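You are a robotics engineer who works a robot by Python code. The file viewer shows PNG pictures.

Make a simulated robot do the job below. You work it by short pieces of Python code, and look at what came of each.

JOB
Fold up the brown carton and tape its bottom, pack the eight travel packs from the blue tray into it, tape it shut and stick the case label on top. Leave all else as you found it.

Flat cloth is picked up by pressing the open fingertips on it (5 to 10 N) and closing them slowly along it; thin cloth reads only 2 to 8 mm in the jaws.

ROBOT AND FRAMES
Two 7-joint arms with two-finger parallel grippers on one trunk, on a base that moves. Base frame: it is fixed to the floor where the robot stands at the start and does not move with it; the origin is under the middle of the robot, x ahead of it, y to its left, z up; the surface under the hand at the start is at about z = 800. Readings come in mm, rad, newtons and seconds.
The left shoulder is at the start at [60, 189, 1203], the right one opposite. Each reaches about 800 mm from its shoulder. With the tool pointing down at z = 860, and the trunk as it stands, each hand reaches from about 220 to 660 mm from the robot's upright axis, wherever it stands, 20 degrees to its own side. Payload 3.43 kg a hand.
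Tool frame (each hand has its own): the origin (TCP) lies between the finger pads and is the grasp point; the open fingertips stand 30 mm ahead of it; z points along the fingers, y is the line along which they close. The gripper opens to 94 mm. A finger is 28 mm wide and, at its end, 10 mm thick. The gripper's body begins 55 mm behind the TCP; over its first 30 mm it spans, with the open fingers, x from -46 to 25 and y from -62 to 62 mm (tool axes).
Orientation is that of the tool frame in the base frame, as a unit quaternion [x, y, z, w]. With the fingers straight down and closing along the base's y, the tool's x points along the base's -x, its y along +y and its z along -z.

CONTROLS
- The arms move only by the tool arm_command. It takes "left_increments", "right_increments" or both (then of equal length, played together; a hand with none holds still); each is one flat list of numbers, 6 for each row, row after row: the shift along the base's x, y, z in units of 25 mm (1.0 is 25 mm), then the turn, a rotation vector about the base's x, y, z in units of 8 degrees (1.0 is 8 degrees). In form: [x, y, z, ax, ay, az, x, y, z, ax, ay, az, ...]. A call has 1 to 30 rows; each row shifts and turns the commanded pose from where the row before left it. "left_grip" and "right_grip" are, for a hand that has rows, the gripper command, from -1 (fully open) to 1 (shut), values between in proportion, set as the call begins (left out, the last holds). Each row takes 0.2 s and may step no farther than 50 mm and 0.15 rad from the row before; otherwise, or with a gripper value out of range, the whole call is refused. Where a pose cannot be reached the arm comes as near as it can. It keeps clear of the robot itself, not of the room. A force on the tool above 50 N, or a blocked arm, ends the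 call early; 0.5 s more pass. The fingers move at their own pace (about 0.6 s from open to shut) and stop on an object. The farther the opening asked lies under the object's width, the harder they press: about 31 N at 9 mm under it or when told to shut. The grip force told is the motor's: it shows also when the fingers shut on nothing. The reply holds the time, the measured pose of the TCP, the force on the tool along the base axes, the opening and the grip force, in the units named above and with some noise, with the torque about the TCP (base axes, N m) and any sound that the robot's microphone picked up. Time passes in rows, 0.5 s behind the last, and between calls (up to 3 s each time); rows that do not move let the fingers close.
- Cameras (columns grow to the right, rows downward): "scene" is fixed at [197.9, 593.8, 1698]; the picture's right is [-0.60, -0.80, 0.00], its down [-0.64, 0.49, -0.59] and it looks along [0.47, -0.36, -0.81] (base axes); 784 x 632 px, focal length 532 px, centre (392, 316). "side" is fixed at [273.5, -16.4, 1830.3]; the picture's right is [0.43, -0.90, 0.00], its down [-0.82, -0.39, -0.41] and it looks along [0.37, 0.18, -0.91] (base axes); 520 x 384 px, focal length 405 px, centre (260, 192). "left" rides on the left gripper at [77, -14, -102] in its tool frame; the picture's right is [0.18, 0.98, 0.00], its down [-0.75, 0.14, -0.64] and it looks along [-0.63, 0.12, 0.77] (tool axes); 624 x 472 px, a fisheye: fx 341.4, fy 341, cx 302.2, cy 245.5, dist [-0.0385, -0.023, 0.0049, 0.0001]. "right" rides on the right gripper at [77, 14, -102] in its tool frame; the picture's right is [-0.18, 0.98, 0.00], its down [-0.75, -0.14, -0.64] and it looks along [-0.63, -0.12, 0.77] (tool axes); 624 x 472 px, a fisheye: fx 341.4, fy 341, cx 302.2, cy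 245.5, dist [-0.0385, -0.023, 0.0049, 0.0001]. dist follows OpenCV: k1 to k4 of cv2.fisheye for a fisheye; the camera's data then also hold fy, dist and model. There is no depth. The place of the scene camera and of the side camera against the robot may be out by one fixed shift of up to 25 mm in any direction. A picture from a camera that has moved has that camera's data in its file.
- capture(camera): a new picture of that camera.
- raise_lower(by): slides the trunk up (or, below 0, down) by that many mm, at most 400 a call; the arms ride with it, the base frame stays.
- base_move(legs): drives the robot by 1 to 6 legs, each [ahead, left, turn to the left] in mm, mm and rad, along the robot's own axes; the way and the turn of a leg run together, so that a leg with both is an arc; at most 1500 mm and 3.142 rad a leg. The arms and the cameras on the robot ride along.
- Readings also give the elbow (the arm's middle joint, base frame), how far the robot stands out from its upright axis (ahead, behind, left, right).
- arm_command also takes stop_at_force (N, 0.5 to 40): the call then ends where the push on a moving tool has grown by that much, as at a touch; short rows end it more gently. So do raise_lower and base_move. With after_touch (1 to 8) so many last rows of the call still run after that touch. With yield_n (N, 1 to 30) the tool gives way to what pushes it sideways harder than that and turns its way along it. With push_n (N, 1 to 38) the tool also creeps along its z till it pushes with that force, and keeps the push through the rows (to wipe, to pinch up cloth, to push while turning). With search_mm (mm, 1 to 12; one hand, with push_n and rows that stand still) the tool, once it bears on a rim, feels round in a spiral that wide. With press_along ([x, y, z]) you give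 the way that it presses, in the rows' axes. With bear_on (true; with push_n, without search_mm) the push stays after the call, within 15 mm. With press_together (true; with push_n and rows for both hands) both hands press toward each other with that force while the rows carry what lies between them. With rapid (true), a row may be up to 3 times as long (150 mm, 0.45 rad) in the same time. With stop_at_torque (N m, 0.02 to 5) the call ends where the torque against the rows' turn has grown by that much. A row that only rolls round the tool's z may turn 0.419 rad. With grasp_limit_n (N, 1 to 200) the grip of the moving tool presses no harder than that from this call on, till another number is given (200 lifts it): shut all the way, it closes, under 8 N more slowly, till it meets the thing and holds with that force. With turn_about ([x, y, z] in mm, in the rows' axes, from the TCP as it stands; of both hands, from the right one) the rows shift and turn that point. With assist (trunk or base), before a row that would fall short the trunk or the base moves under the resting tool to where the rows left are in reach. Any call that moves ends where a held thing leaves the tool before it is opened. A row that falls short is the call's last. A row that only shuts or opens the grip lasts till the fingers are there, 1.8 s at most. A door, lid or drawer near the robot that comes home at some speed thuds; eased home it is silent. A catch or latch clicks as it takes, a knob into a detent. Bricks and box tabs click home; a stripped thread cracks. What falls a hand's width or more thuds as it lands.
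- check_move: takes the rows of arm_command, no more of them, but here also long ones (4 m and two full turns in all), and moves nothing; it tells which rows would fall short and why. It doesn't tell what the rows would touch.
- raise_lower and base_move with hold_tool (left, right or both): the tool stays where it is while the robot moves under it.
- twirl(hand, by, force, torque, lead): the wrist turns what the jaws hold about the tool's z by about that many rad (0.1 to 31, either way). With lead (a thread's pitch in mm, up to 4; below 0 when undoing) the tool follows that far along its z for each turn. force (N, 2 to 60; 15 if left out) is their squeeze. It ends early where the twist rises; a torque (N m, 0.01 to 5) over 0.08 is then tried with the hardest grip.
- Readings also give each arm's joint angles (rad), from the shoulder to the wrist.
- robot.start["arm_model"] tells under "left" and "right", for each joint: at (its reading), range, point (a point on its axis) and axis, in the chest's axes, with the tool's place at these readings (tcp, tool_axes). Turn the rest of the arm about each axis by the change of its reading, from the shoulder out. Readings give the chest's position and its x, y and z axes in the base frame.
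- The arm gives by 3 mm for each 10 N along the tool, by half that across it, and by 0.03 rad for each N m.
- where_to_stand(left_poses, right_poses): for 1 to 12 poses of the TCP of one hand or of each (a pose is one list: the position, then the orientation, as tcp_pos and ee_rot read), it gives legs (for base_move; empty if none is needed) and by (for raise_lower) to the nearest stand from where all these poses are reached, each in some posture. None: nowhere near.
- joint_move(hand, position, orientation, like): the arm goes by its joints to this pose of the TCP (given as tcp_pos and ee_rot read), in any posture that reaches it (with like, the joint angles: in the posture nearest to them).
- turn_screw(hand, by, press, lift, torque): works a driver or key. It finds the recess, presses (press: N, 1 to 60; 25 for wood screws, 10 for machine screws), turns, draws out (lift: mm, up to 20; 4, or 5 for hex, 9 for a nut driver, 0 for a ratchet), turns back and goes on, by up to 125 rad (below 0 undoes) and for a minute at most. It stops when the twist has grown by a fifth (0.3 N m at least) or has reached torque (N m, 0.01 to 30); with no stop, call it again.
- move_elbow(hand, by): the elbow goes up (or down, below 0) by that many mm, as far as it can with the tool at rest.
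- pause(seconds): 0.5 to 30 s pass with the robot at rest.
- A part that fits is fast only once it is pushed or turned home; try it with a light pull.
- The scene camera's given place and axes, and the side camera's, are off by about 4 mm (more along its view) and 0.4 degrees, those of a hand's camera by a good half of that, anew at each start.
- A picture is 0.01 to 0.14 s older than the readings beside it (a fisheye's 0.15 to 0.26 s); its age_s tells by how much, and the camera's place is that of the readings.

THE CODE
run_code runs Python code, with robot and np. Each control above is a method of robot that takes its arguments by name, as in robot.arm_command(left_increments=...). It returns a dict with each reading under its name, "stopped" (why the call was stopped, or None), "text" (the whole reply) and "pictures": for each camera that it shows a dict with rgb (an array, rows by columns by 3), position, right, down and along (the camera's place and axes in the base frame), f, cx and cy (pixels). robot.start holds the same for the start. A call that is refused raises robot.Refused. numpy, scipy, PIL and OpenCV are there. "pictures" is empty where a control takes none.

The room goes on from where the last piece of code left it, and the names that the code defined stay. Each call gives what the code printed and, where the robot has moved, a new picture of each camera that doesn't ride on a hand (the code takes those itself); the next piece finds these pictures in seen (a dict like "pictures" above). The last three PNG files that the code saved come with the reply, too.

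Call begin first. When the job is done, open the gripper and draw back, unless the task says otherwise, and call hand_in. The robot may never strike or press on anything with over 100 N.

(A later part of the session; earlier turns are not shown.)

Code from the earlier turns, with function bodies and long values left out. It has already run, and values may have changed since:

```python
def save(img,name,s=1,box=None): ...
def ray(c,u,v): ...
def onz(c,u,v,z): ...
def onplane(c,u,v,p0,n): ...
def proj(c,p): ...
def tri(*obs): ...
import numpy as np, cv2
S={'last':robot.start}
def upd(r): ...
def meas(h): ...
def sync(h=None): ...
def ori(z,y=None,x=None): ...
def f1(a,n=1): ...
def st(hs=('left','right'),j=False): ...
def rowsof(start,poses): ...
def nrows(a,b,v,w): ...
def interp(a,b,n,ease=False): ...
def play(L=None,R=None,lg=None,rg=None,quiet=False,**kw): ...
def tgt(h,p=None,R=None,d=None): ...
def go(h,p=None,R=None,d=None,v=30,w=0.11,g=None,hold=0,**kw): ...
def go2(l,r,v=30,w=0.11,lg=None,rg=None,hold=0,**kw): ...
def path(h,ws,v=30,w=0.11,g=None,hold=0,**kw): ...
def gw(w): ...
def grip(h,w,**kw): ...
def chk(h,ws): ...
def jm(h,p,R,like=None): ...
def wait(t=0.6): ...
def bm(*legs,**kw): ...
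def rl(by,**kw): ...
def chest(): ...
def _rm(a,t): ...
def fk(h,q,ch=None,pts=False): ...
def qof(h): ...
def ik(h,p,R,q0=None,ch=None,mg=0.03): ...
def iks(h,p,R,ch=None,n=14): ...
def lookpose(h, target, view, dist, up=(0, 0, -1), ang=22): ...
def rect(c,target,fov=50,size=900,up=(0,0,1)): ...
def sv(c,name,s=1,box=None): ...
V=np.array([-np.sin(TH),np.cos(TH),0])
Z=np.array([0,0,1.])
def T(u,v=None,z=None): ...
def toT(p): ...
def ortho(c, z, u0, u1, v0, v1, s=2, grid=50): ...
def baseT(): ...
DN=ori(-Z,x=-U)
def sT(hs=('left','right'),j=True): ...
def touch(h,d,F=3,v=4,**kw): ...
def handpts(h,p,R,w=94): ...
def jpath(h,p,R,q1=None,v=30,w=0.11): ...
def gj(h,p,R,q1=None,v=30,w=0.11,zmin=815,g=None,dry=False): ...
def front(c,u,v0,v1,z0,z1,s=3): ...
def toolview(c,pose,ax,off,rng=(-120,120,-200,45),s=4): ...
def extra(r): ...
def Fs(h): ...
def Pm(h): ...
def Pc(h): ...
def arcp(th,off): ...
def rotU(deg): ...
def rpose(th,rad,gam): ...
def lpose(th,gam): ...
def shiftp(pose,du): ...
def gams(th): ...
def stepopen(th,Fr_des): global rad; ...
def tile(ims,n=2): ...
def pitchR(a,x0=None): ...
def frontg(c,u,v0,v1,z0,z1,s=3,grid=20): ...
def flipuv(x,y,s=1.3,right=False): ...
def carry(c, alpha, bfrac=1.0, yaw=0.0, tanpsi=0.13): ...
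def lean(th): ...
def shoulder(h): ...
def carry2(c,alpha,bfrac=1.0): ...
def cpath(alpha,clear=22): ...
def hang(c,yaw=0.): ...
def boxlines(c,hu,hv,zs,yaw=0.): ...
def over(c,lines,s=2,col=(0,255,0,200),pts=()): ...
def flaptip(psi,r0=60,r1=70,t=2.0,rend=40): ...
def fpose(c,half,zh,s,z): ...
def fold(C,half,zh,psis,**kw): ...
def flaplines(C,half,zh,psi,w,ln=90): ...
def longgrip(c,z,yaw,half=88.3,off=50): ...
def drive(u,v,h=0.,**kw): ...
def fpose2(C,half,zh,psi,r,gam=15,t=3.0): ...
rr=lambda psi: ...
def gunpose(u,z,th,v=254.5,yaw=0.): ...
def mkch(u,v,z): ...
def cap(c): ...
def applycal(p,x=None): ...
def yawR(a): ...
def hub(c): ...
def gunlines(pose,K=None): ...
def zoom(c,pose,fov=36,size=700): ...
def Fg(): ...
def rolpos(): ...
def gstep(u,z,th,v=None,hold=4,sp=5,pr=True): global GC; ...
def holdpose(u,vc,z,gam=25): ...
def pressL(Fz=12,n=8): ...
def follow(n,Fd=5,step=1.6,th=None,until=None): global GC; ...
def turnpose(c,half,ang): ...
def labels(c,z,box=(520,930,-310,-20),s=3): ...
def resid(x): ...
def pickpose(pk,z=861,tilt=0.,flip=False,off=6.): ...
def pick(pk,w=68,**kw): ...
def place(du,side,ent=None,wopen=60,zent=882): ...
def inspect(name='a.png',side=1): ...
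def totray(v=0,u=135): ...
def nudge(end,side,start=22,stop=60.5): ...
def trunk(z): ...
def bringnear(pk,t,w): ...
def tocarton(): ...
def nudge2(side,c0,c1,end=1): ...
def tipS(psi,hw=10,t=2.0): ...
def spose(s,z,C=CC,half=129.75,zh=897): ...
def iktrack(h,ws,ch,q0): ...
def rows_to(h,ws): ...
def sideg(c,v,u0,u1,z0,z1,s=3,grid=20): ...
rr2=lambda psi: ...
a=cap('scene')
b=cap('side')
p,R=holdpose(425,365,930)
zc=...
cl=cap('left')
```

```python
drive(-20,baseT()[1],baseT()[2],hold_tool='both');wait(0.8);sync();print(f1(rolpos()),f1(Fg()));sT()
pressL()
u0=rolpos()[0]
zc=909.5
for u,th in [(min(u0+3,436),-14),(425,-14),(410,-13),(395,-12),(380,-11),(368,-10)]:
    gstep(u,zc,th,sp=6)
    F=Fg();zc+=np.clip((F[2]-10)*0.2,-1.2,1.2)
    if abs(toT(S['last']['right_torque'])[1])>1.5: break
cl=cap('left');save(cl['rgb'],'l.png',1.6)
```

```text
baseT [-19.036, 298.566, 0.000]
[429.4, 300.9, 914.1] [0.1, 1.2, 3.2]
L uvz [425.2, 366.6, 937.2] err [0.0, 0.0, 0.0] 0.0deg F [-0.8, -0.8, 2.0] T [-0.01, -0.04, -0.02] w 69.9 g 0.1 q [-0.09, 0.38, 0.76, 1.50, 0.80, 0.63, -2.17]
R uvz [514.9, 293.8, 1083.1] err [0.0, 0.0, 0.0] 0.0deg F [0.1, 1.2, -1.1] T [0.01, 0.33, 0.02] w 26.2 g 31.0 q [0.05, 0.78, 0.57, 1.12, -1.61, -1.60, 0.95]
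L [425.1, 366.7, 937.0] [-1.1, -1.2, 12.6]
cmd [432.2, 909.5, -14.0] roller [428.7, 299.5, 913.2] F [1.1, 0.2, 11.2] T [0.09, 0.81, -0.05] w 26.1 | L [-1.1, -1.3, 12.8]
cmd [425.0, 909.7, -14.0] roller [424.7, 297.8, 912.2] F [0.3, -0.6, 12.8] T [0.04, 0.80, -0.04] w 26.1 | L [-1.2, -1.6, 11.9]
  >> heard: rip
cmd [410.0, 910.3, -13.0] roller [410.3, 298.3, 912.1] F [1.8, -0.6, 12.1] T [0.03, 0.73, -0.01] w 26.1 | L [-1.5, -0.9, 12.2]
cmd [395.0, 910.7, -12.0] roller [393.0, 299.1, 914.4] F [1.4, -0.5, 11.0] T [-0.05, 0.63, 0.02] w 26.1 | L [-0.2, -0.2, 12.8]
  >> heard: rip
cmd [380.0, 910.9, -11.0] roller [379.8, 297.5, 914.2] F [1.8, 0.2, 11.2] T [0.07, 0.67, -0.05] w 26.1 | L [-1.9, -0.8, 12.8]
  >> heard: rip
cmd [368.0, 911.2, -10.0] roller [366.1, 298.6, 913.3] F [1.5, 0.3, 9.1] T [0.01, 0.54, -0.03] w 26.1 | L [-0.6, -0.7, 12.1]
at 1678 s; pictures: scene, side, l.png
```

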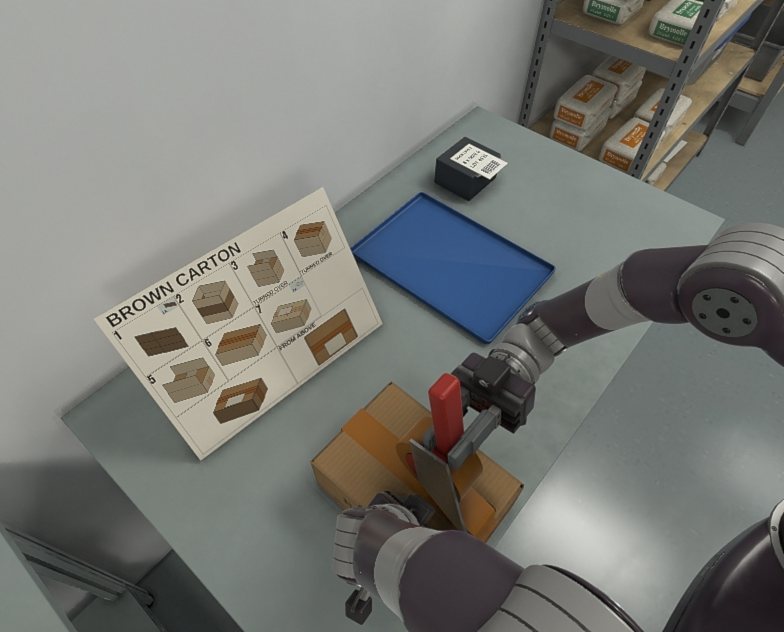

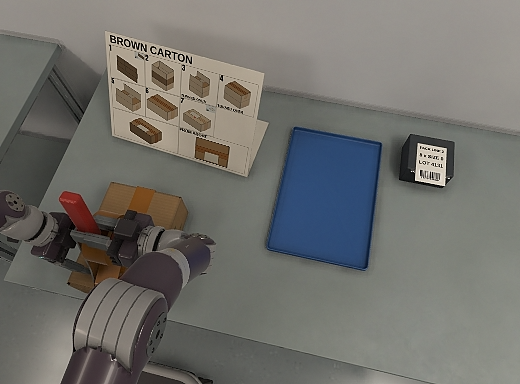

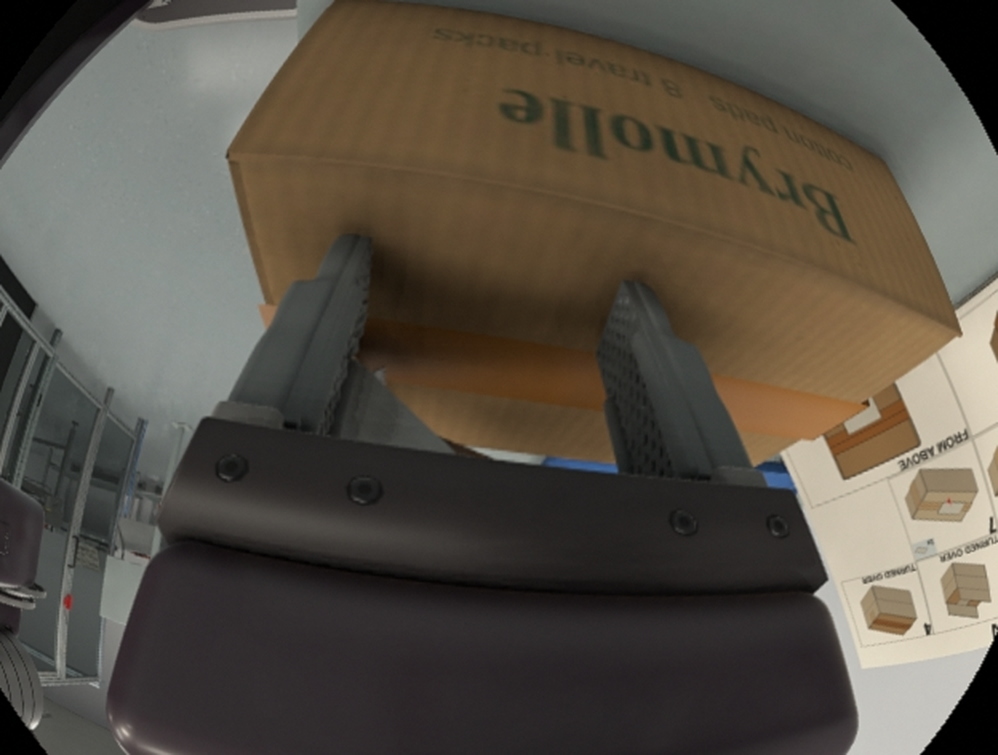

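```python
drive(-135,baseT()[1],baseT()[2],hold_tool='both');wait(0.8);sync();print(f1(rolpos()),f1(Fg()))
pressL(14)
zc=911.8;SV=299.8
for u,th in [(365,-10),(364,0),(363,10),(362,20),(360,30),(358,38),(356,44)]:
    gstep(u,zc,th,sp=12)
    F=Fg();zc+=np.clip((F[2]-5.5)*0.25,-1.2,1.5)
    if abs(toT(S['last']['right_torque'])[1])>1.4: break
cl=cap('left');save(cl['rgb'],'l.png',1.6)
```

```text
baseT [-131.169, 298.562, 0.003]
[366.5, 298.1, 913.4] [0.7, -0.1, 2.0]
L [426.9, 365.5, 936.9] [-2.0, -1.2, 13.4]
cmd [365.0, 911.8, -10.0] roller [363.6, 299.7, 914.9] F [1.3, -0.5, 6.6] T [-0.00, 0.32, 0.00] w 26.1 | L [-1.9, 0.4, 12.2]
cmd [364.0, 912.1, 0.0] roller [363.2, 299.1, 913.9] F [0.1, -0.5, 3.6] T [0.00, 0.29, 0.01] w 26.1 | L [-2.1, -0.6, 12.8]
cmd [363.0, 911.6, 10.0] roller [361.8, 299.7, 913.4] F [-0.3, 0.3, 9.8] T [-0.08, 0.08, -0.01] w 26.1 | L [-1.4, 0.1, 11.9]
cmd [362.0, 912.7, 20.0] roller [360.5, 299.5, 913.0] F [0.4, -0.9, 1.5] T [-0.03, 0.13, -0.01] w 26.1 | L [-1.8, -0.6, 13.6]
cmd [360.0, 911.7, 30.0] roller [360.0, 300.1, 915.1] F [-0.9, -0.4, 6.0] T [-0.06, -0.07, -0.06] w 26.1 | L [-2.5, 0.1, 12.9]
cmd [358.0, 911.8, 38.0] roller [357.5, 298.5, 913.3] F [0.4, -0.4, 1.7] T [-0.06, 0.04, -0.04] w 26.1 | L [-2.2, -0.1, 12.8]
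cmd [356.0, 910.8, 44.0] roller [358.1, 298.3, 912.4] F [-0.8, 0.7, 5.1] T [-0.02, -0.18, 0.01] w 26.1 | L [-2.1, -0.9, 13.8]
at 1695 s; pictures: scene, side, l.png
```

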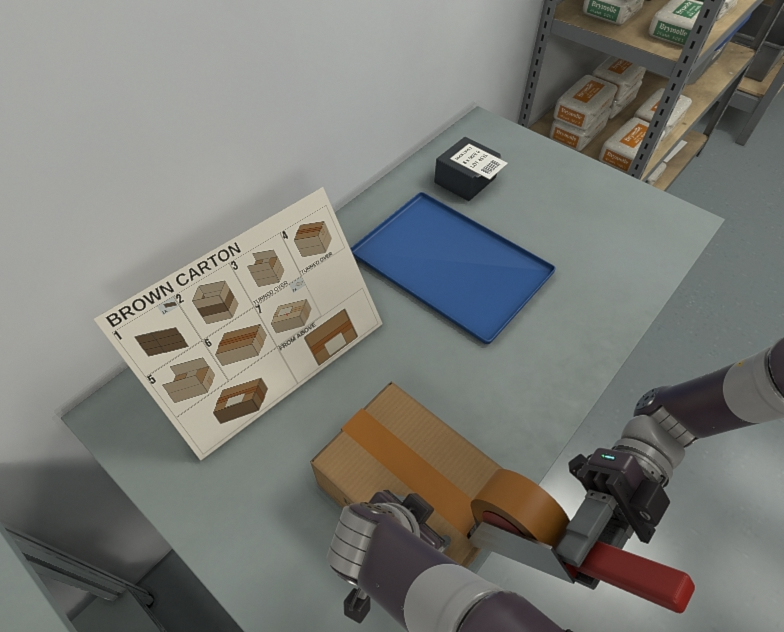

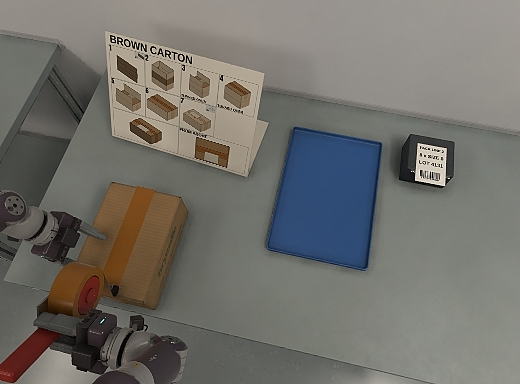

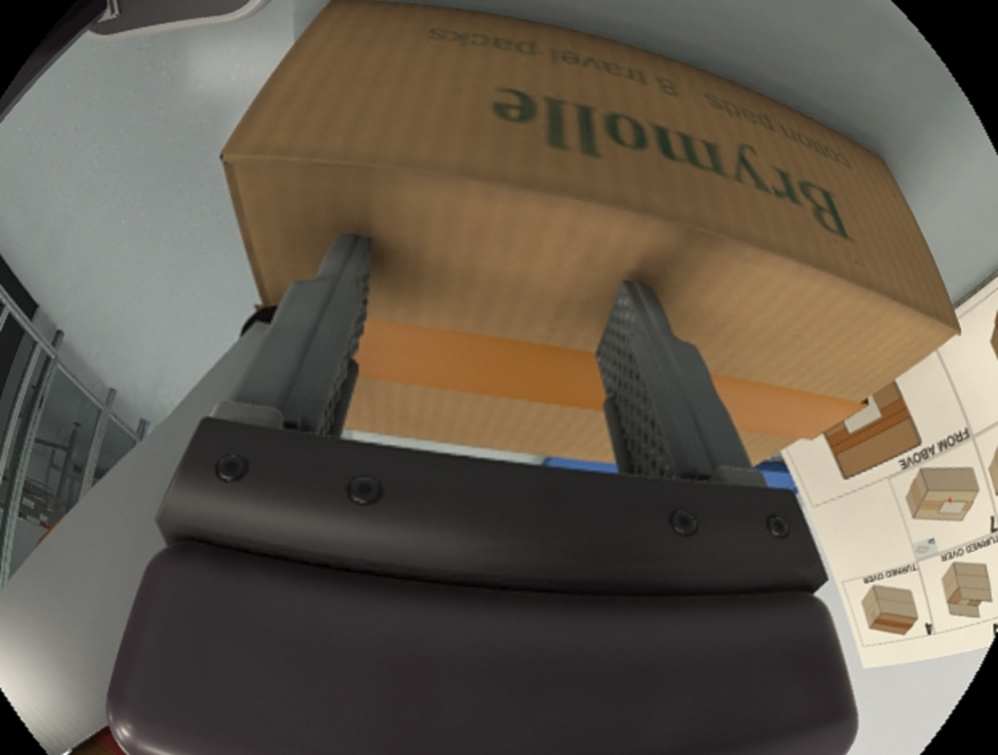

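```python
follow.n=np.array([0.,1.])
for i in range(30):
    follow(1,Fd=5.5,step=1.8,th=min(60,GC[2]+2))
    if rolpos()[2]<893 or np.linalg.norm(Fg())>14 or abs(toT(S['last']['right_torque'])[1])>1.4: break
cl=cap('left');save(cl['rgb'],'l.png',1.6)
```

```text
cmd [354.2, 910.5, 46.0] roller [355.0, 297.5, 913.1] F [-1.1, -0.5, 4.2] T [0.03, -0.34, 0.04] w 26.1 | L [-2.0, 0.1, 13.1]
cmd [352.6, 909.8, 48.0] roller [353.7, 297.8, 914.1] F [-0.1, -0.2, 4.1] T [0.02, -0.34, 0.02] w 26.1 | L [-2.1, -1.0, 13.7]
cmd [350.8, 909.5, 50.0] roller [354.8, 299.6, 912.7] F [0.4, 0.0, 5.9] T [-0.09, -0.39, 0.00] w 26.1 | L [-2.2, -0.6, 13.6]
cmd [349.0, 909.7, 52.0] roller [348.8, 298.9, 912.1] F [-1.1, 0.1, 3.6] T [-0.07, -0.11, 0.02] w 26.1 | L [-1.6, 0.1, 12.9]
cmd [347.4, 908.8, 54.0] roller [347.6, 298.6, 911.6] F [-1.9, -0.5, 4.3] T [-0.08, -0.08, -0.01] w 26.1 | L [-1.2, -0.5, 12.9]
cmd [345.8, 908.0, 56.0] roller [343.9, 299.0, 908.5] F [-3.5, 0.9, 3.2] T [-0.01, 0.27, 0.00] w 26.1 | L [-1.1, -0.9, 12.5]
cmd [344.7, 906.5, 58.0] roller [342.7, 297.9, 907.5] F [-2.5, 0.1, 2.5] T [-0.05, 0.29, -0.03] w 26.1 | L [-1.1, -0.8, 12.8]
cmd [343.7, 905.0, 60.0] roller [343.8, 299.8, 908.5] F [-2.8, -0.8, 3.6] T [-0.05, 0.04, 0.00] w 26.1 | L [-2.3, -1.2, 13.0]
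cmd [342.4, 903.7, 60.0] roller [341.6, 297.8, 908.2] F [-1.5, 0.7, 5.1] T [-0.04, -0.07, -0.02] w 26.1 | L [-0.4, -0.0, 12.9]
cmd [340.7, 903.2, 60.0] roller [339.1, 298.6, 904.8] F [-2.3, 0.2, 4.0] T [-0.03, -0.00, 0.01] w 26.1 | L [-1.3, -1.1, 13.2]
cmd [339.2, 902.1, 60.0] roller [338.3, 299.4, 904.4] F [-3.0, 0.0, 4.5] T [-0.04, 0.06, -0.03] w 26.1 | L [-0.4, -0.3, 13.1]
cmd [337.7, 901.1, 60.0] roller [336.5, 296.8, 901.4] F [-2.0, -0.3, 0.4] T [-0.00, 0.42, 0.01] w 26.1 | L [-1.7, -0.8, 12.9]
cmd [338.0, 899.2, 60.0] roller [335.7, 298.6, 897.1] F [-3.6, 0.5, 0.5] T [-0.06, 0.52, -0.06] w 26.1 | L [-1.6, -0.1, 13.4]
cmd [338.1, 897.4, 60.0] roller [334.5, 297.8, 897.4] F [-2.2, -0.6, 0.1] T [-0.02, 0.55, 0.01] w 26.1 | L [-1.8, -0.0, 13.1]
cmd [338.7, 895.6, 60.0] roller [334.9, 298.6, 895.2] F [-2.8, -0.1, 1.4] T [-0.03, 0.62, -0.03] w 26.1 | L [-0.6, -0.6, 11.9]
cmd [338.3, 893.7, 60.0] roller [335.5, 296.8, 892.8] F [-2.8, -0.6, 0.4] T [-0.06, 0.61, -0.02] w 26.1 | L [-0.3, -0.1, 12.7]
at 1714 s; pictures: scene, side, l.png
```

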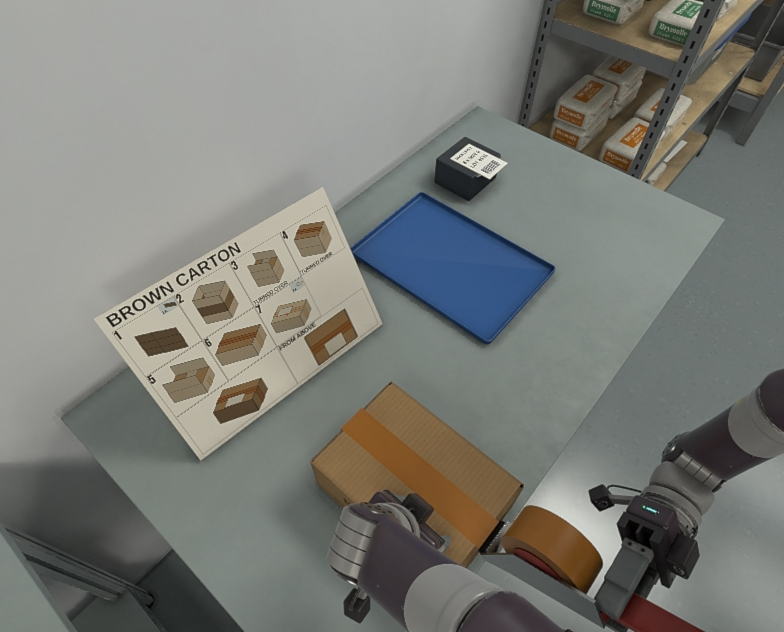

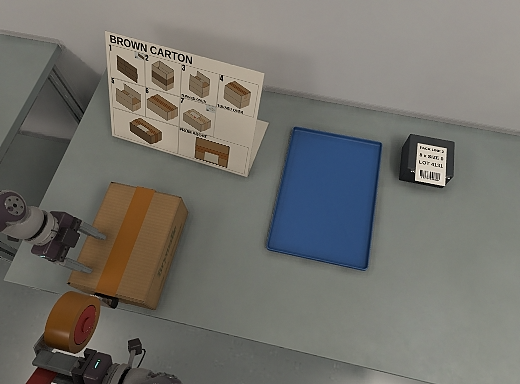

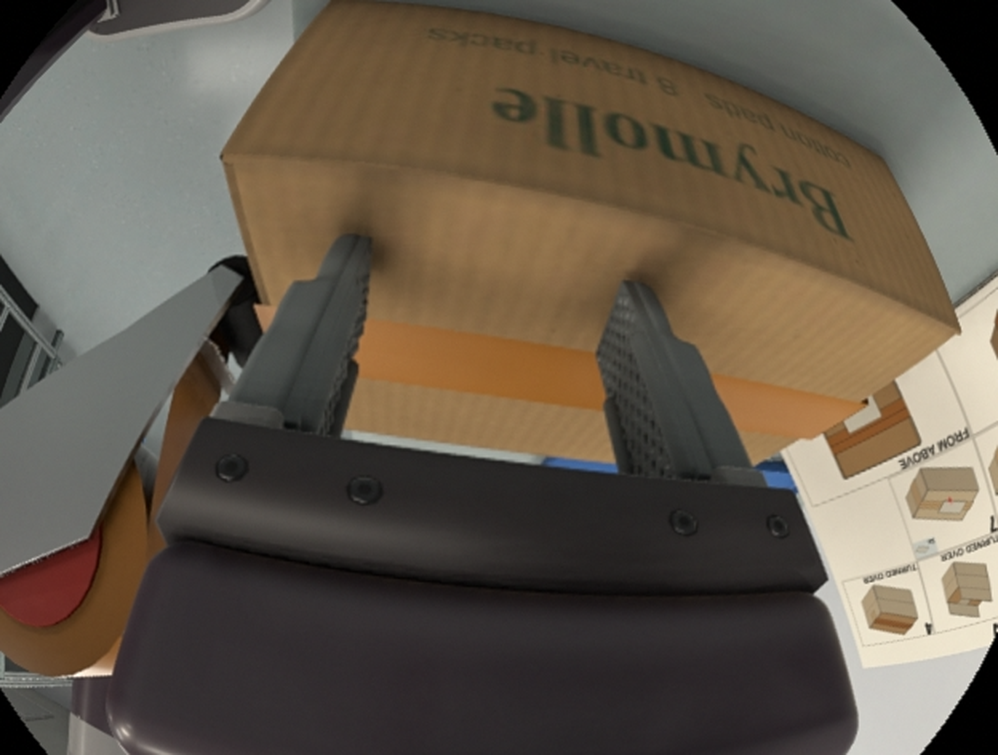

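```python
uc=340.8;SV=300.5
for z in [894,893,890,885,878,870,862,854,847,841]:
    gstep(uc,z,60)
    F=Fg();uc-=np.clip((-F[0]-5.5)*0.3,-1.2,1.5)
    if abs(toT(S['last']['right_torque'])[1])>1.45 or np.linalg.norm(F)>12: break
cl=cap('left');save(cl['rgb'],'l.png',1.6)
```

```text
>> heard: rip
cmd [340.8, 894.0, 60.0] roller [335.0, 298.8, 891.3] F [-5.5, -0.2, 0.7] T [-0.07, 0.90, -0.07] w 26.1 | L [-0.3, -0.4, 12.3]
cmd [340.8, 893.0, 60.0] roller [336.5, 299.2, 890.1] F [-5.3, 0.7, 0.3] T [-0.00, 0.85, 0.00] w 26.1 | L [0.1, -0.4, 11.7]
cmd [340.9, 890.0, 60.0] roller [335.8, 299.6, 888.9] F [-4.4, 0.3, 1.0] T [0.01, 0.83, -0.01] w 26.1 | L [-0.5, -0.9, 12.4]
  >> heard: rip
cmd [341.2, 885.0, 60.0] roller [336.6, 298.6, 884.0] F [-5.0, 0.9, 0.7] T [0.03, 0.86, -0.03] w 26.1 | L [-0.8, -0.5, 12.9]
cmd [341.3, 878.0, 60.0] roller [335.5, 298.3, 876.5] F [-6.7, -0.5, 0.2] T [-0.06, 0.91, -0.02] w 26.1 | L [-0.6, -1.1, 12.2]
cmd [341.0, 870.0, 60.0] roller [335.7, 298.8, 867.9] F [-5.7, -0.1, 1.3] T [0.01, 0.88, 0.02] w 26.1 | L [-0.6, -1.0, 11.4]
  >> heard: rip
cmd [340.9, 862.0, 60.0] roller [336.7, 298.2, 860.4] F [-5.6, -0.0, 0.8] T [0.02, 0.93, 0.05] w 26.1 | L [-0.2, -0.8, 12.8]
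cmd [340.9, 854.0, 60.0] roller [336.7, 300.2, 852.2] F [-5.2, -0.8, -0.1] T [-0.05, 0.86, -0.08] w 26.1 | L [0.0, -0.8, 11.9]
  >> heard: snap, rip
cmd [341.0, 847.0, 60.0] roller [337.0, 298.9, 845.2] F [-5.2, 0.4, -0.7] T [-0.05, 0.81, 0.04] w 26.1 | L [-0.1, -0.3, 11.5]
cmd [341.1, 841.0, 60.0] roller [336.7, 298.6, 839.4] F [-5.0, -0.1, 0.5] T [-0.03, 0.80, 0.00] w 26.1 | L [0.4, -0.5, 12.6]
at 1727 s; pictures: scene, side, l.png
```

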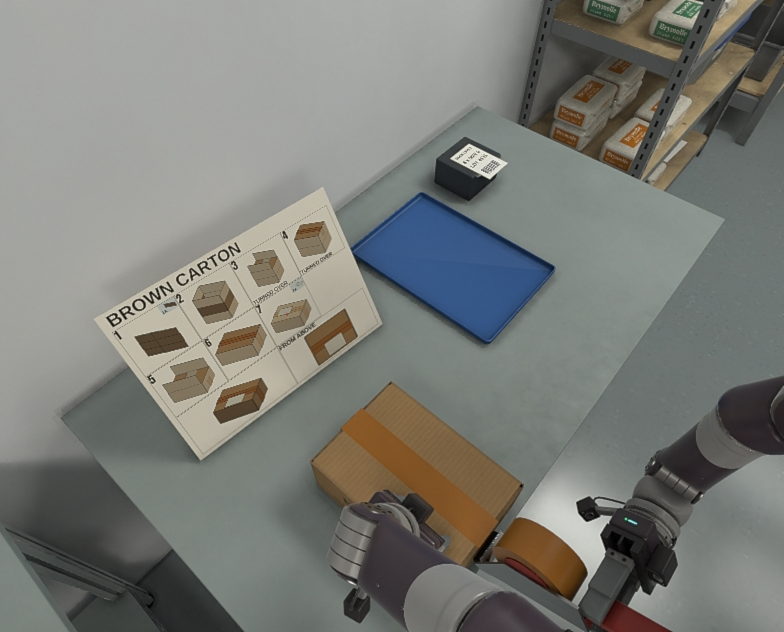

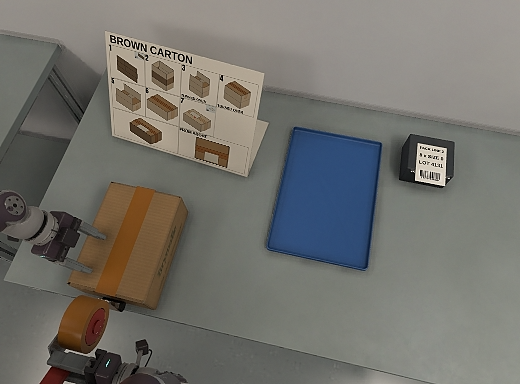

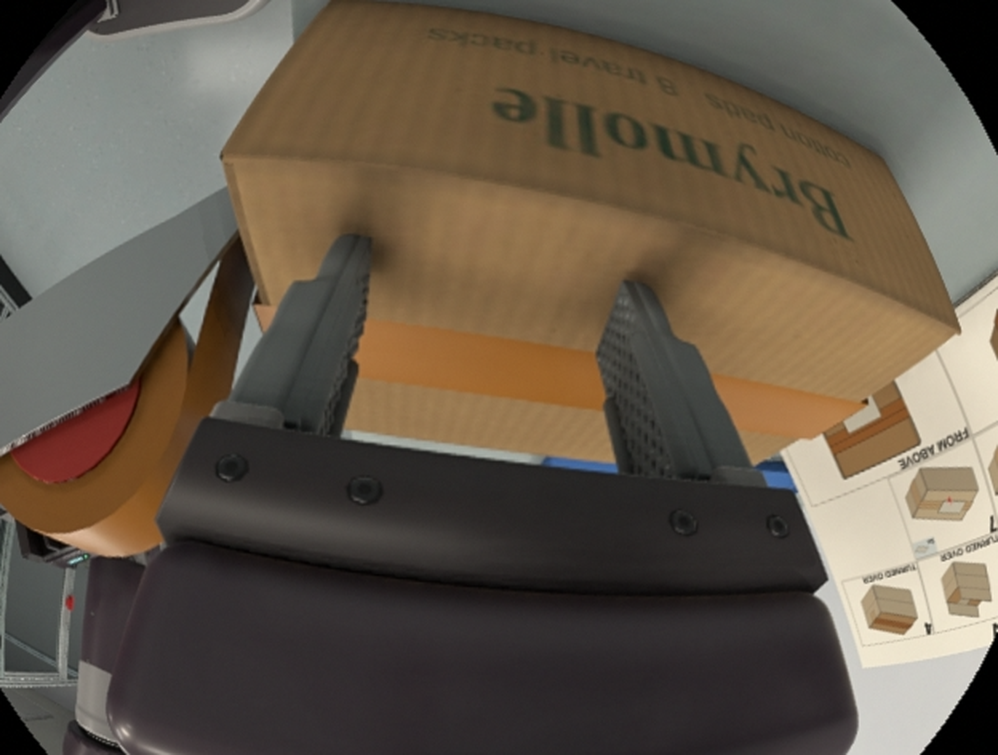

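```python
a=cap('scene');b=cap('side')
save(np.hstack([cv2.resize(a['rgb'][490:610,430:550],(720,720),interpolation=cv2.INTER_CUBIC),cv2.resize(b['rgb'][270:340,75:145],(720,720),interpolation=cv2.INTER_CUBIC)]),'a.png')
cl=cap('left');save(cl['rgb'],'l.png',5,box=(90,90,230,290))
cr=cap('right');save(cr['rgb'],'r.png',1.5)
```

```text
at 1727 s; pictures: a.png, l.png, r.png
```

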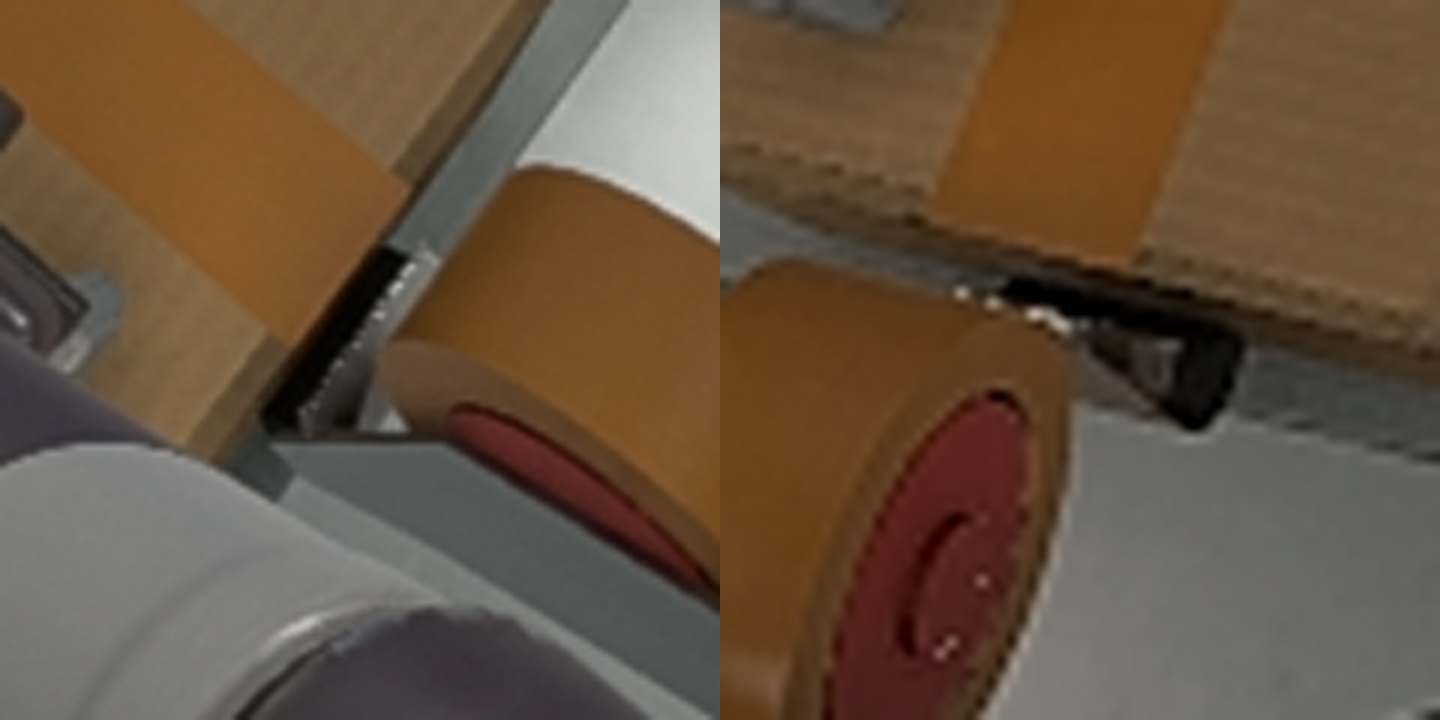

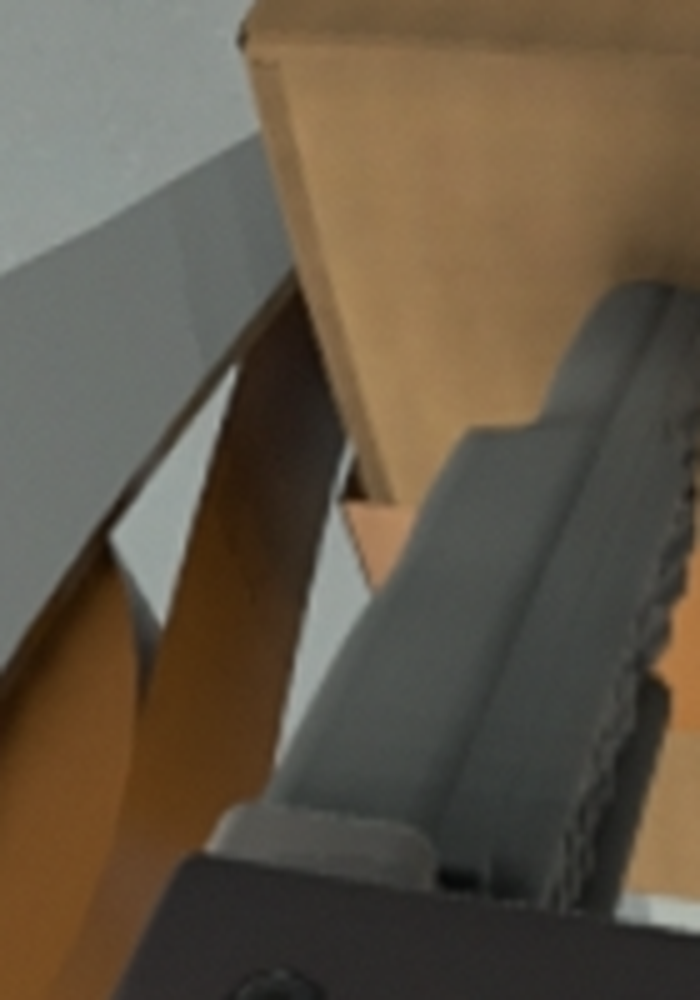

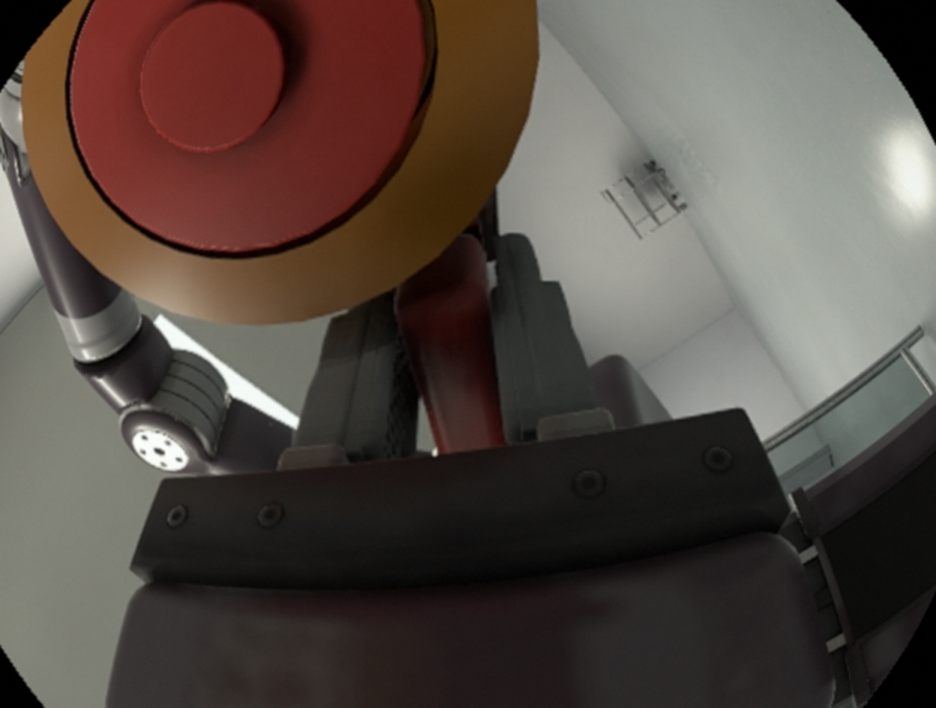

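```python
for th in [55,50,46,43,40]:
    r=gstep(uc,841,th,sp=8);F=Fg();uc-=np.clip((-F[0]-4.5)*0.3,-1.2,1.5)
    if 'snap' in r['text']: break
    if abs(toT(S['last']['right_torque'])[1])>1.4: break
th=GC[2]
gstep(333,841,th);gstep(324,841,th)
a=cap('scene');b=cap('side')
save(np.hstack([cv2.resize(a['rgb'][490:610,430:550],(720,720),interpolation=cv2.INTER_CUBIC),cv2.resize(b['rgb'][270:340,75:145],(720,720),interpolation=cv2.INTER_CUBIC)]),'a.png')
cl=cap('left');save(cl['rgb'],'l.png',5,box=(60,70,230,270))
```

```text
cmd [341.2, 841.0, 55.0] roller [336.8, 299.0, 839.7] F [-5.5, -0.3, 0.8] T [-0.05, 0.99, -0.06] w 26.1 | L [0.2, -1.3, 12.0]
cmd [340.9, 841.0, 50.0] roller [335.3, 298.8, 840.0] F [-3.9, 0.0, -0.4] T [-0.03, 0.92, -0.04] w 26.1 | L [-1.6, -1.1, 13.2]
cmd [341.1, 841.0, 46.0] roller [336.9, 299.4, 839.7] F [-3.1, 0.4, 0.1] T [-0.03, 0.79, 0.00] w 26.1 | L [0.2, -0.5, 13.4]
  >> heard: snap
cmd [341.5, 841.0, 43.0] roller [335.9, 300.4, 840.6] F [-6.6, 0.6, 1.8] T [-0.01, 0.86, -0.02] w 26.1 | L [-0.2, -0.8, 12.7]
cmd [333.0, 841.0, 43.0] roller [331.3, 297.8, 843.6] F [-0.1, -0.5, -0.1] T [-0.01, 0.26, 0.00] w 26.1 | L [-0.4, -0.0, 13.5]
cmd [324.0, 841.0, 43.0] roller [323.7, 299.9, 844.1] F [-0.3, 0.8, -0.9] T [-0.04, 0.28, 0.02] w 26.1 | L [-2.9, -1.4, 12.9]
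at 1735 s; pictures: scene, side, a.png, l.png
```

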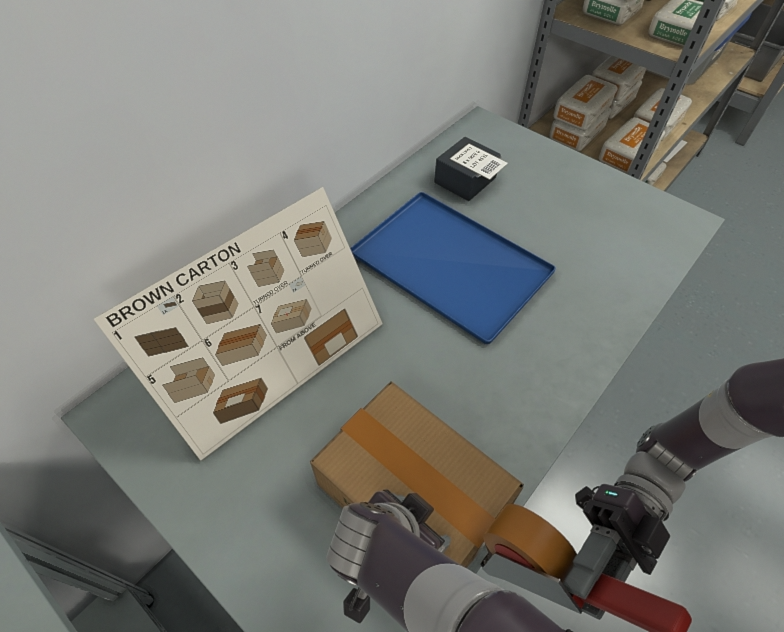

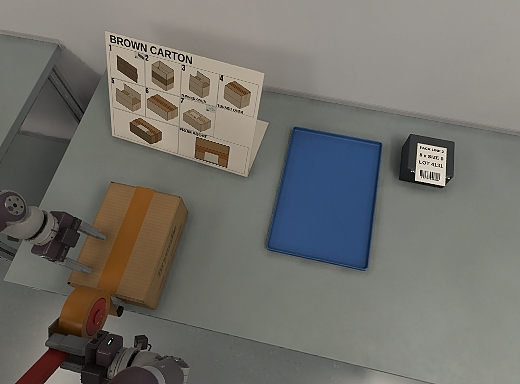

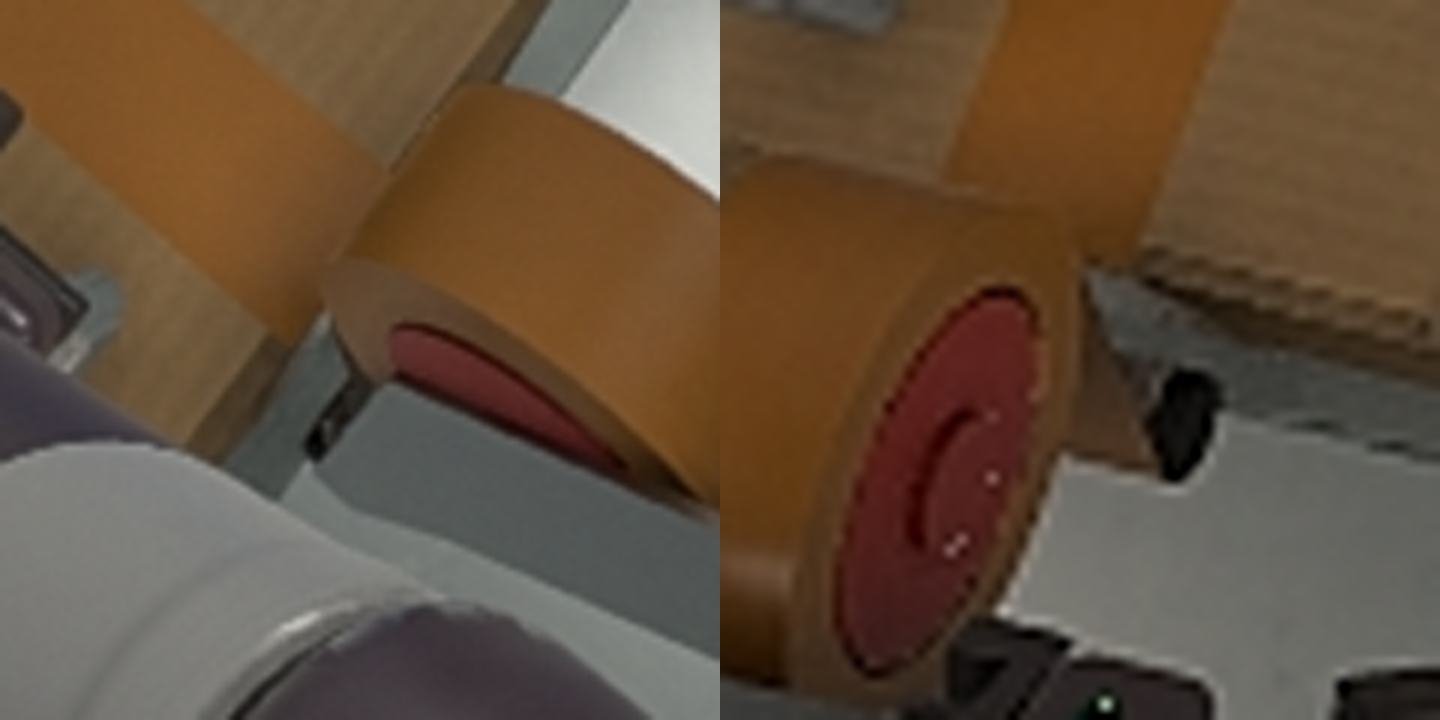

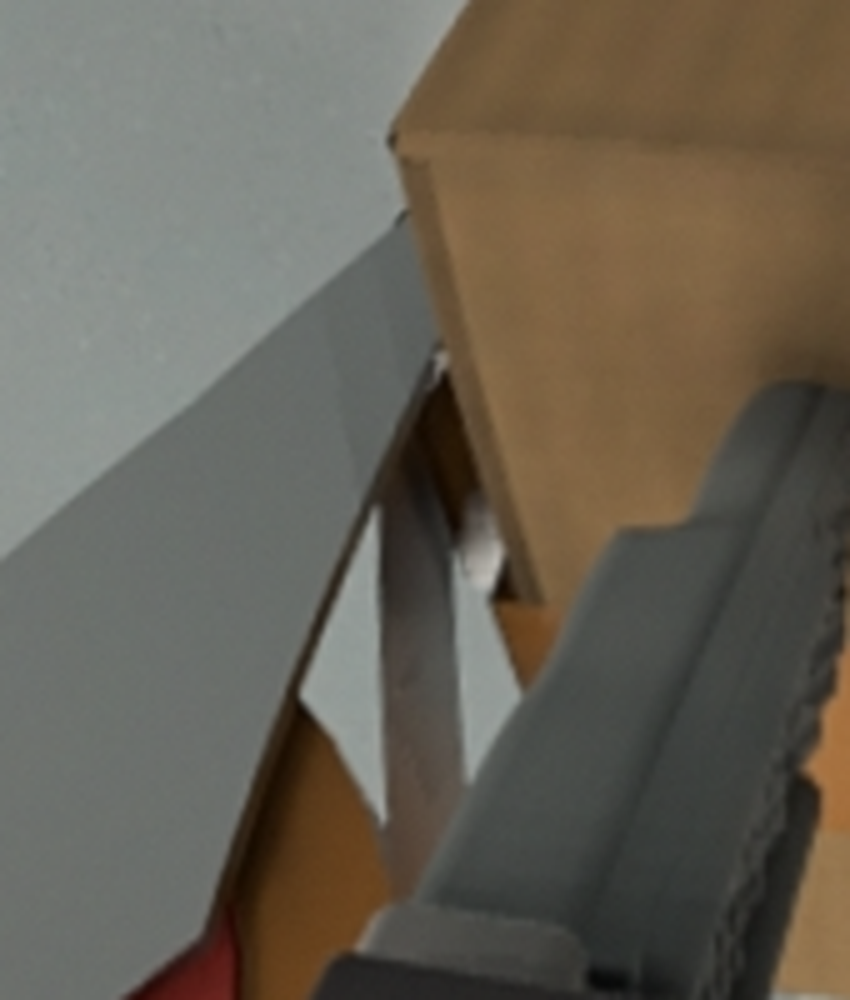

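```python
gstep(300,846,43,sp=8)
if np.linalg.norm(Fg())<2:
    go('right',*gunpose(285,900,35,260),v=15,w=0.07)
    go('right',*gunpose(290,990,10,120),v=20,w=0.07)
    go('left',d=Z*10,v=3,hold=2);go('left',d=T(-30,20,60),v=15)
    go('left',T(300,375,1000),DN,g=-1);go('left',T(285,320,925),pitchR(8),v=15);wait(0.6);sT()
    cl=cap('left');save(frontg(cl,348.5,195,405,780,930,4),'a.png');save(cl['rgb'],'l.png',1.6)
```

```text
cmd [300.0, 846.0, 43.0] roller [299.2, 297.9, 847.7] F [0.6, 0.8, 0.9] T [-0.05, 0.21, 0.01] w 26.1 | L [-0.5, 0.1, 13.2]
L uvz [283.7, 320.8, 925.7] err [-1.3, 0.8, 0.7] 0.4deg F [0.2, 0.5, -0.9] T [0.05, -0.01, -0.01] w 93.8 g 0.0 q [-0.47, 0.37, 0.62, 1.67, -0.18, 0.37, 0.64]
R uvz [291.8, 110.2, 1178.3] err [-1.0, -2.8, -1.1] 0.5deg F [0.6, -0.1, -3.7] T [-0.05, 0.13, -0.01] w 26.1 g 29.9 q [0.51, 0.35, 0.64, 1.41, -1.96, -1.91, 0.50]
at 1751 s; pictures: scene, side, a.png, l.png
```

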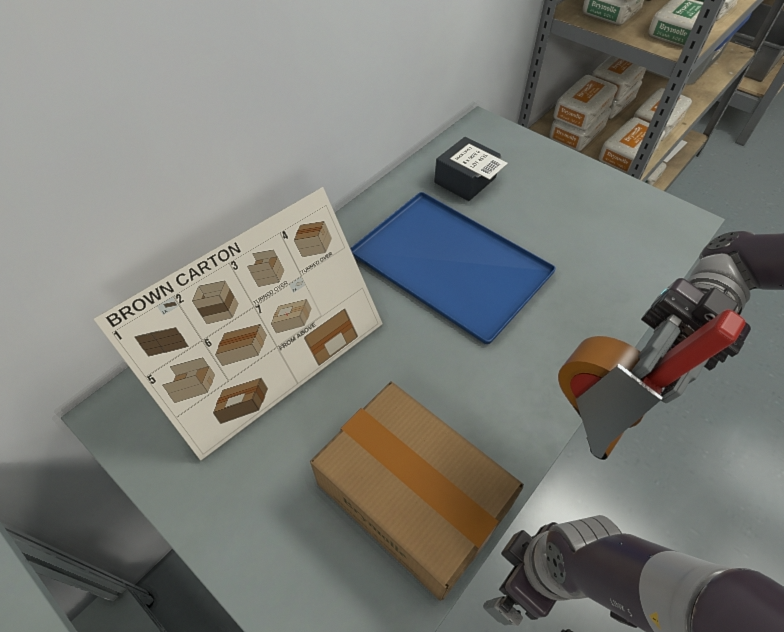

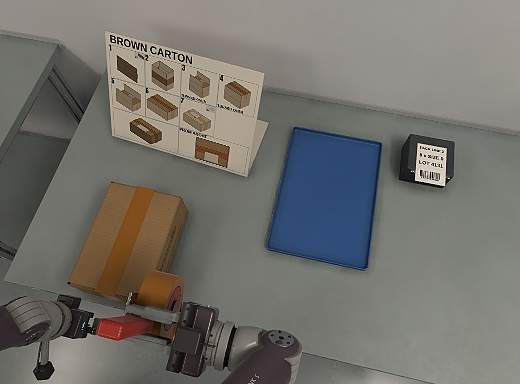

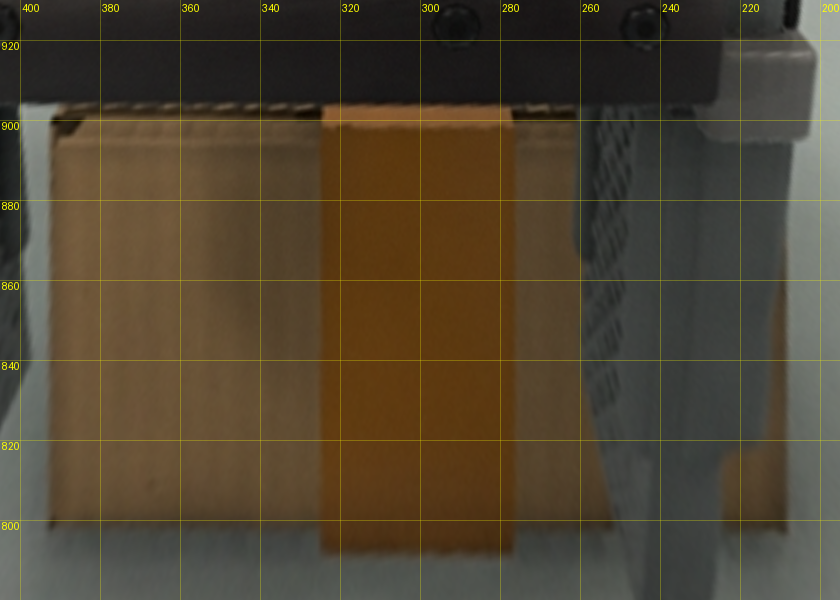

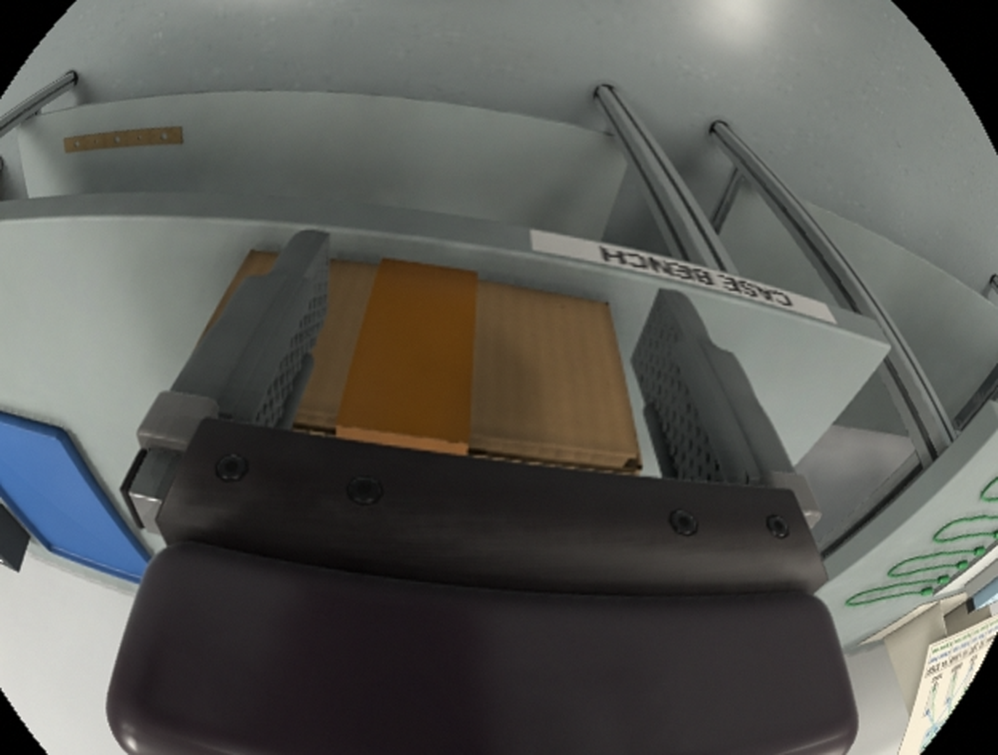

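```python
def avgcap(h,n=6):
    cs=[cap(h) for i in range(n)];c=dict(cs[-1]);c['rgb']=np.mean([x['rgb'] for x in cs],0).astype(np.uint8);c['f32']=np.mean([x['rgb'] for x in cs],0);return c
def enh(im,box=None,k=6):
    f=im.astype(float);m=np.median(f[box] if box else f,axis=(0,1));return np.clip((f-m)*k+128,0,255).astype(np.uint8)
go('left',T(295,312,895),pitchR(22),v=10,hold=3);wait(0.6)
c1=avgcap('left');A=frontg(c1,348.5,260,340,785,915,6,1000)
go('left',T(285,320,925),pitchR(8),v=10,hold=3);wait(0.6)
c2=avgcap('left');B=frontg(c2,348.5,260,340,785,915,6,1000)
bx=(slice(200,600),slice(120,360))
save(np.hstack([A,enh(A,bx),enh(B,bx)]),'a.png');save(c1['rgb'],'l.png',1.6)
```

```text
at 1755 s; pictures: scene, side, a.png, l.png
```

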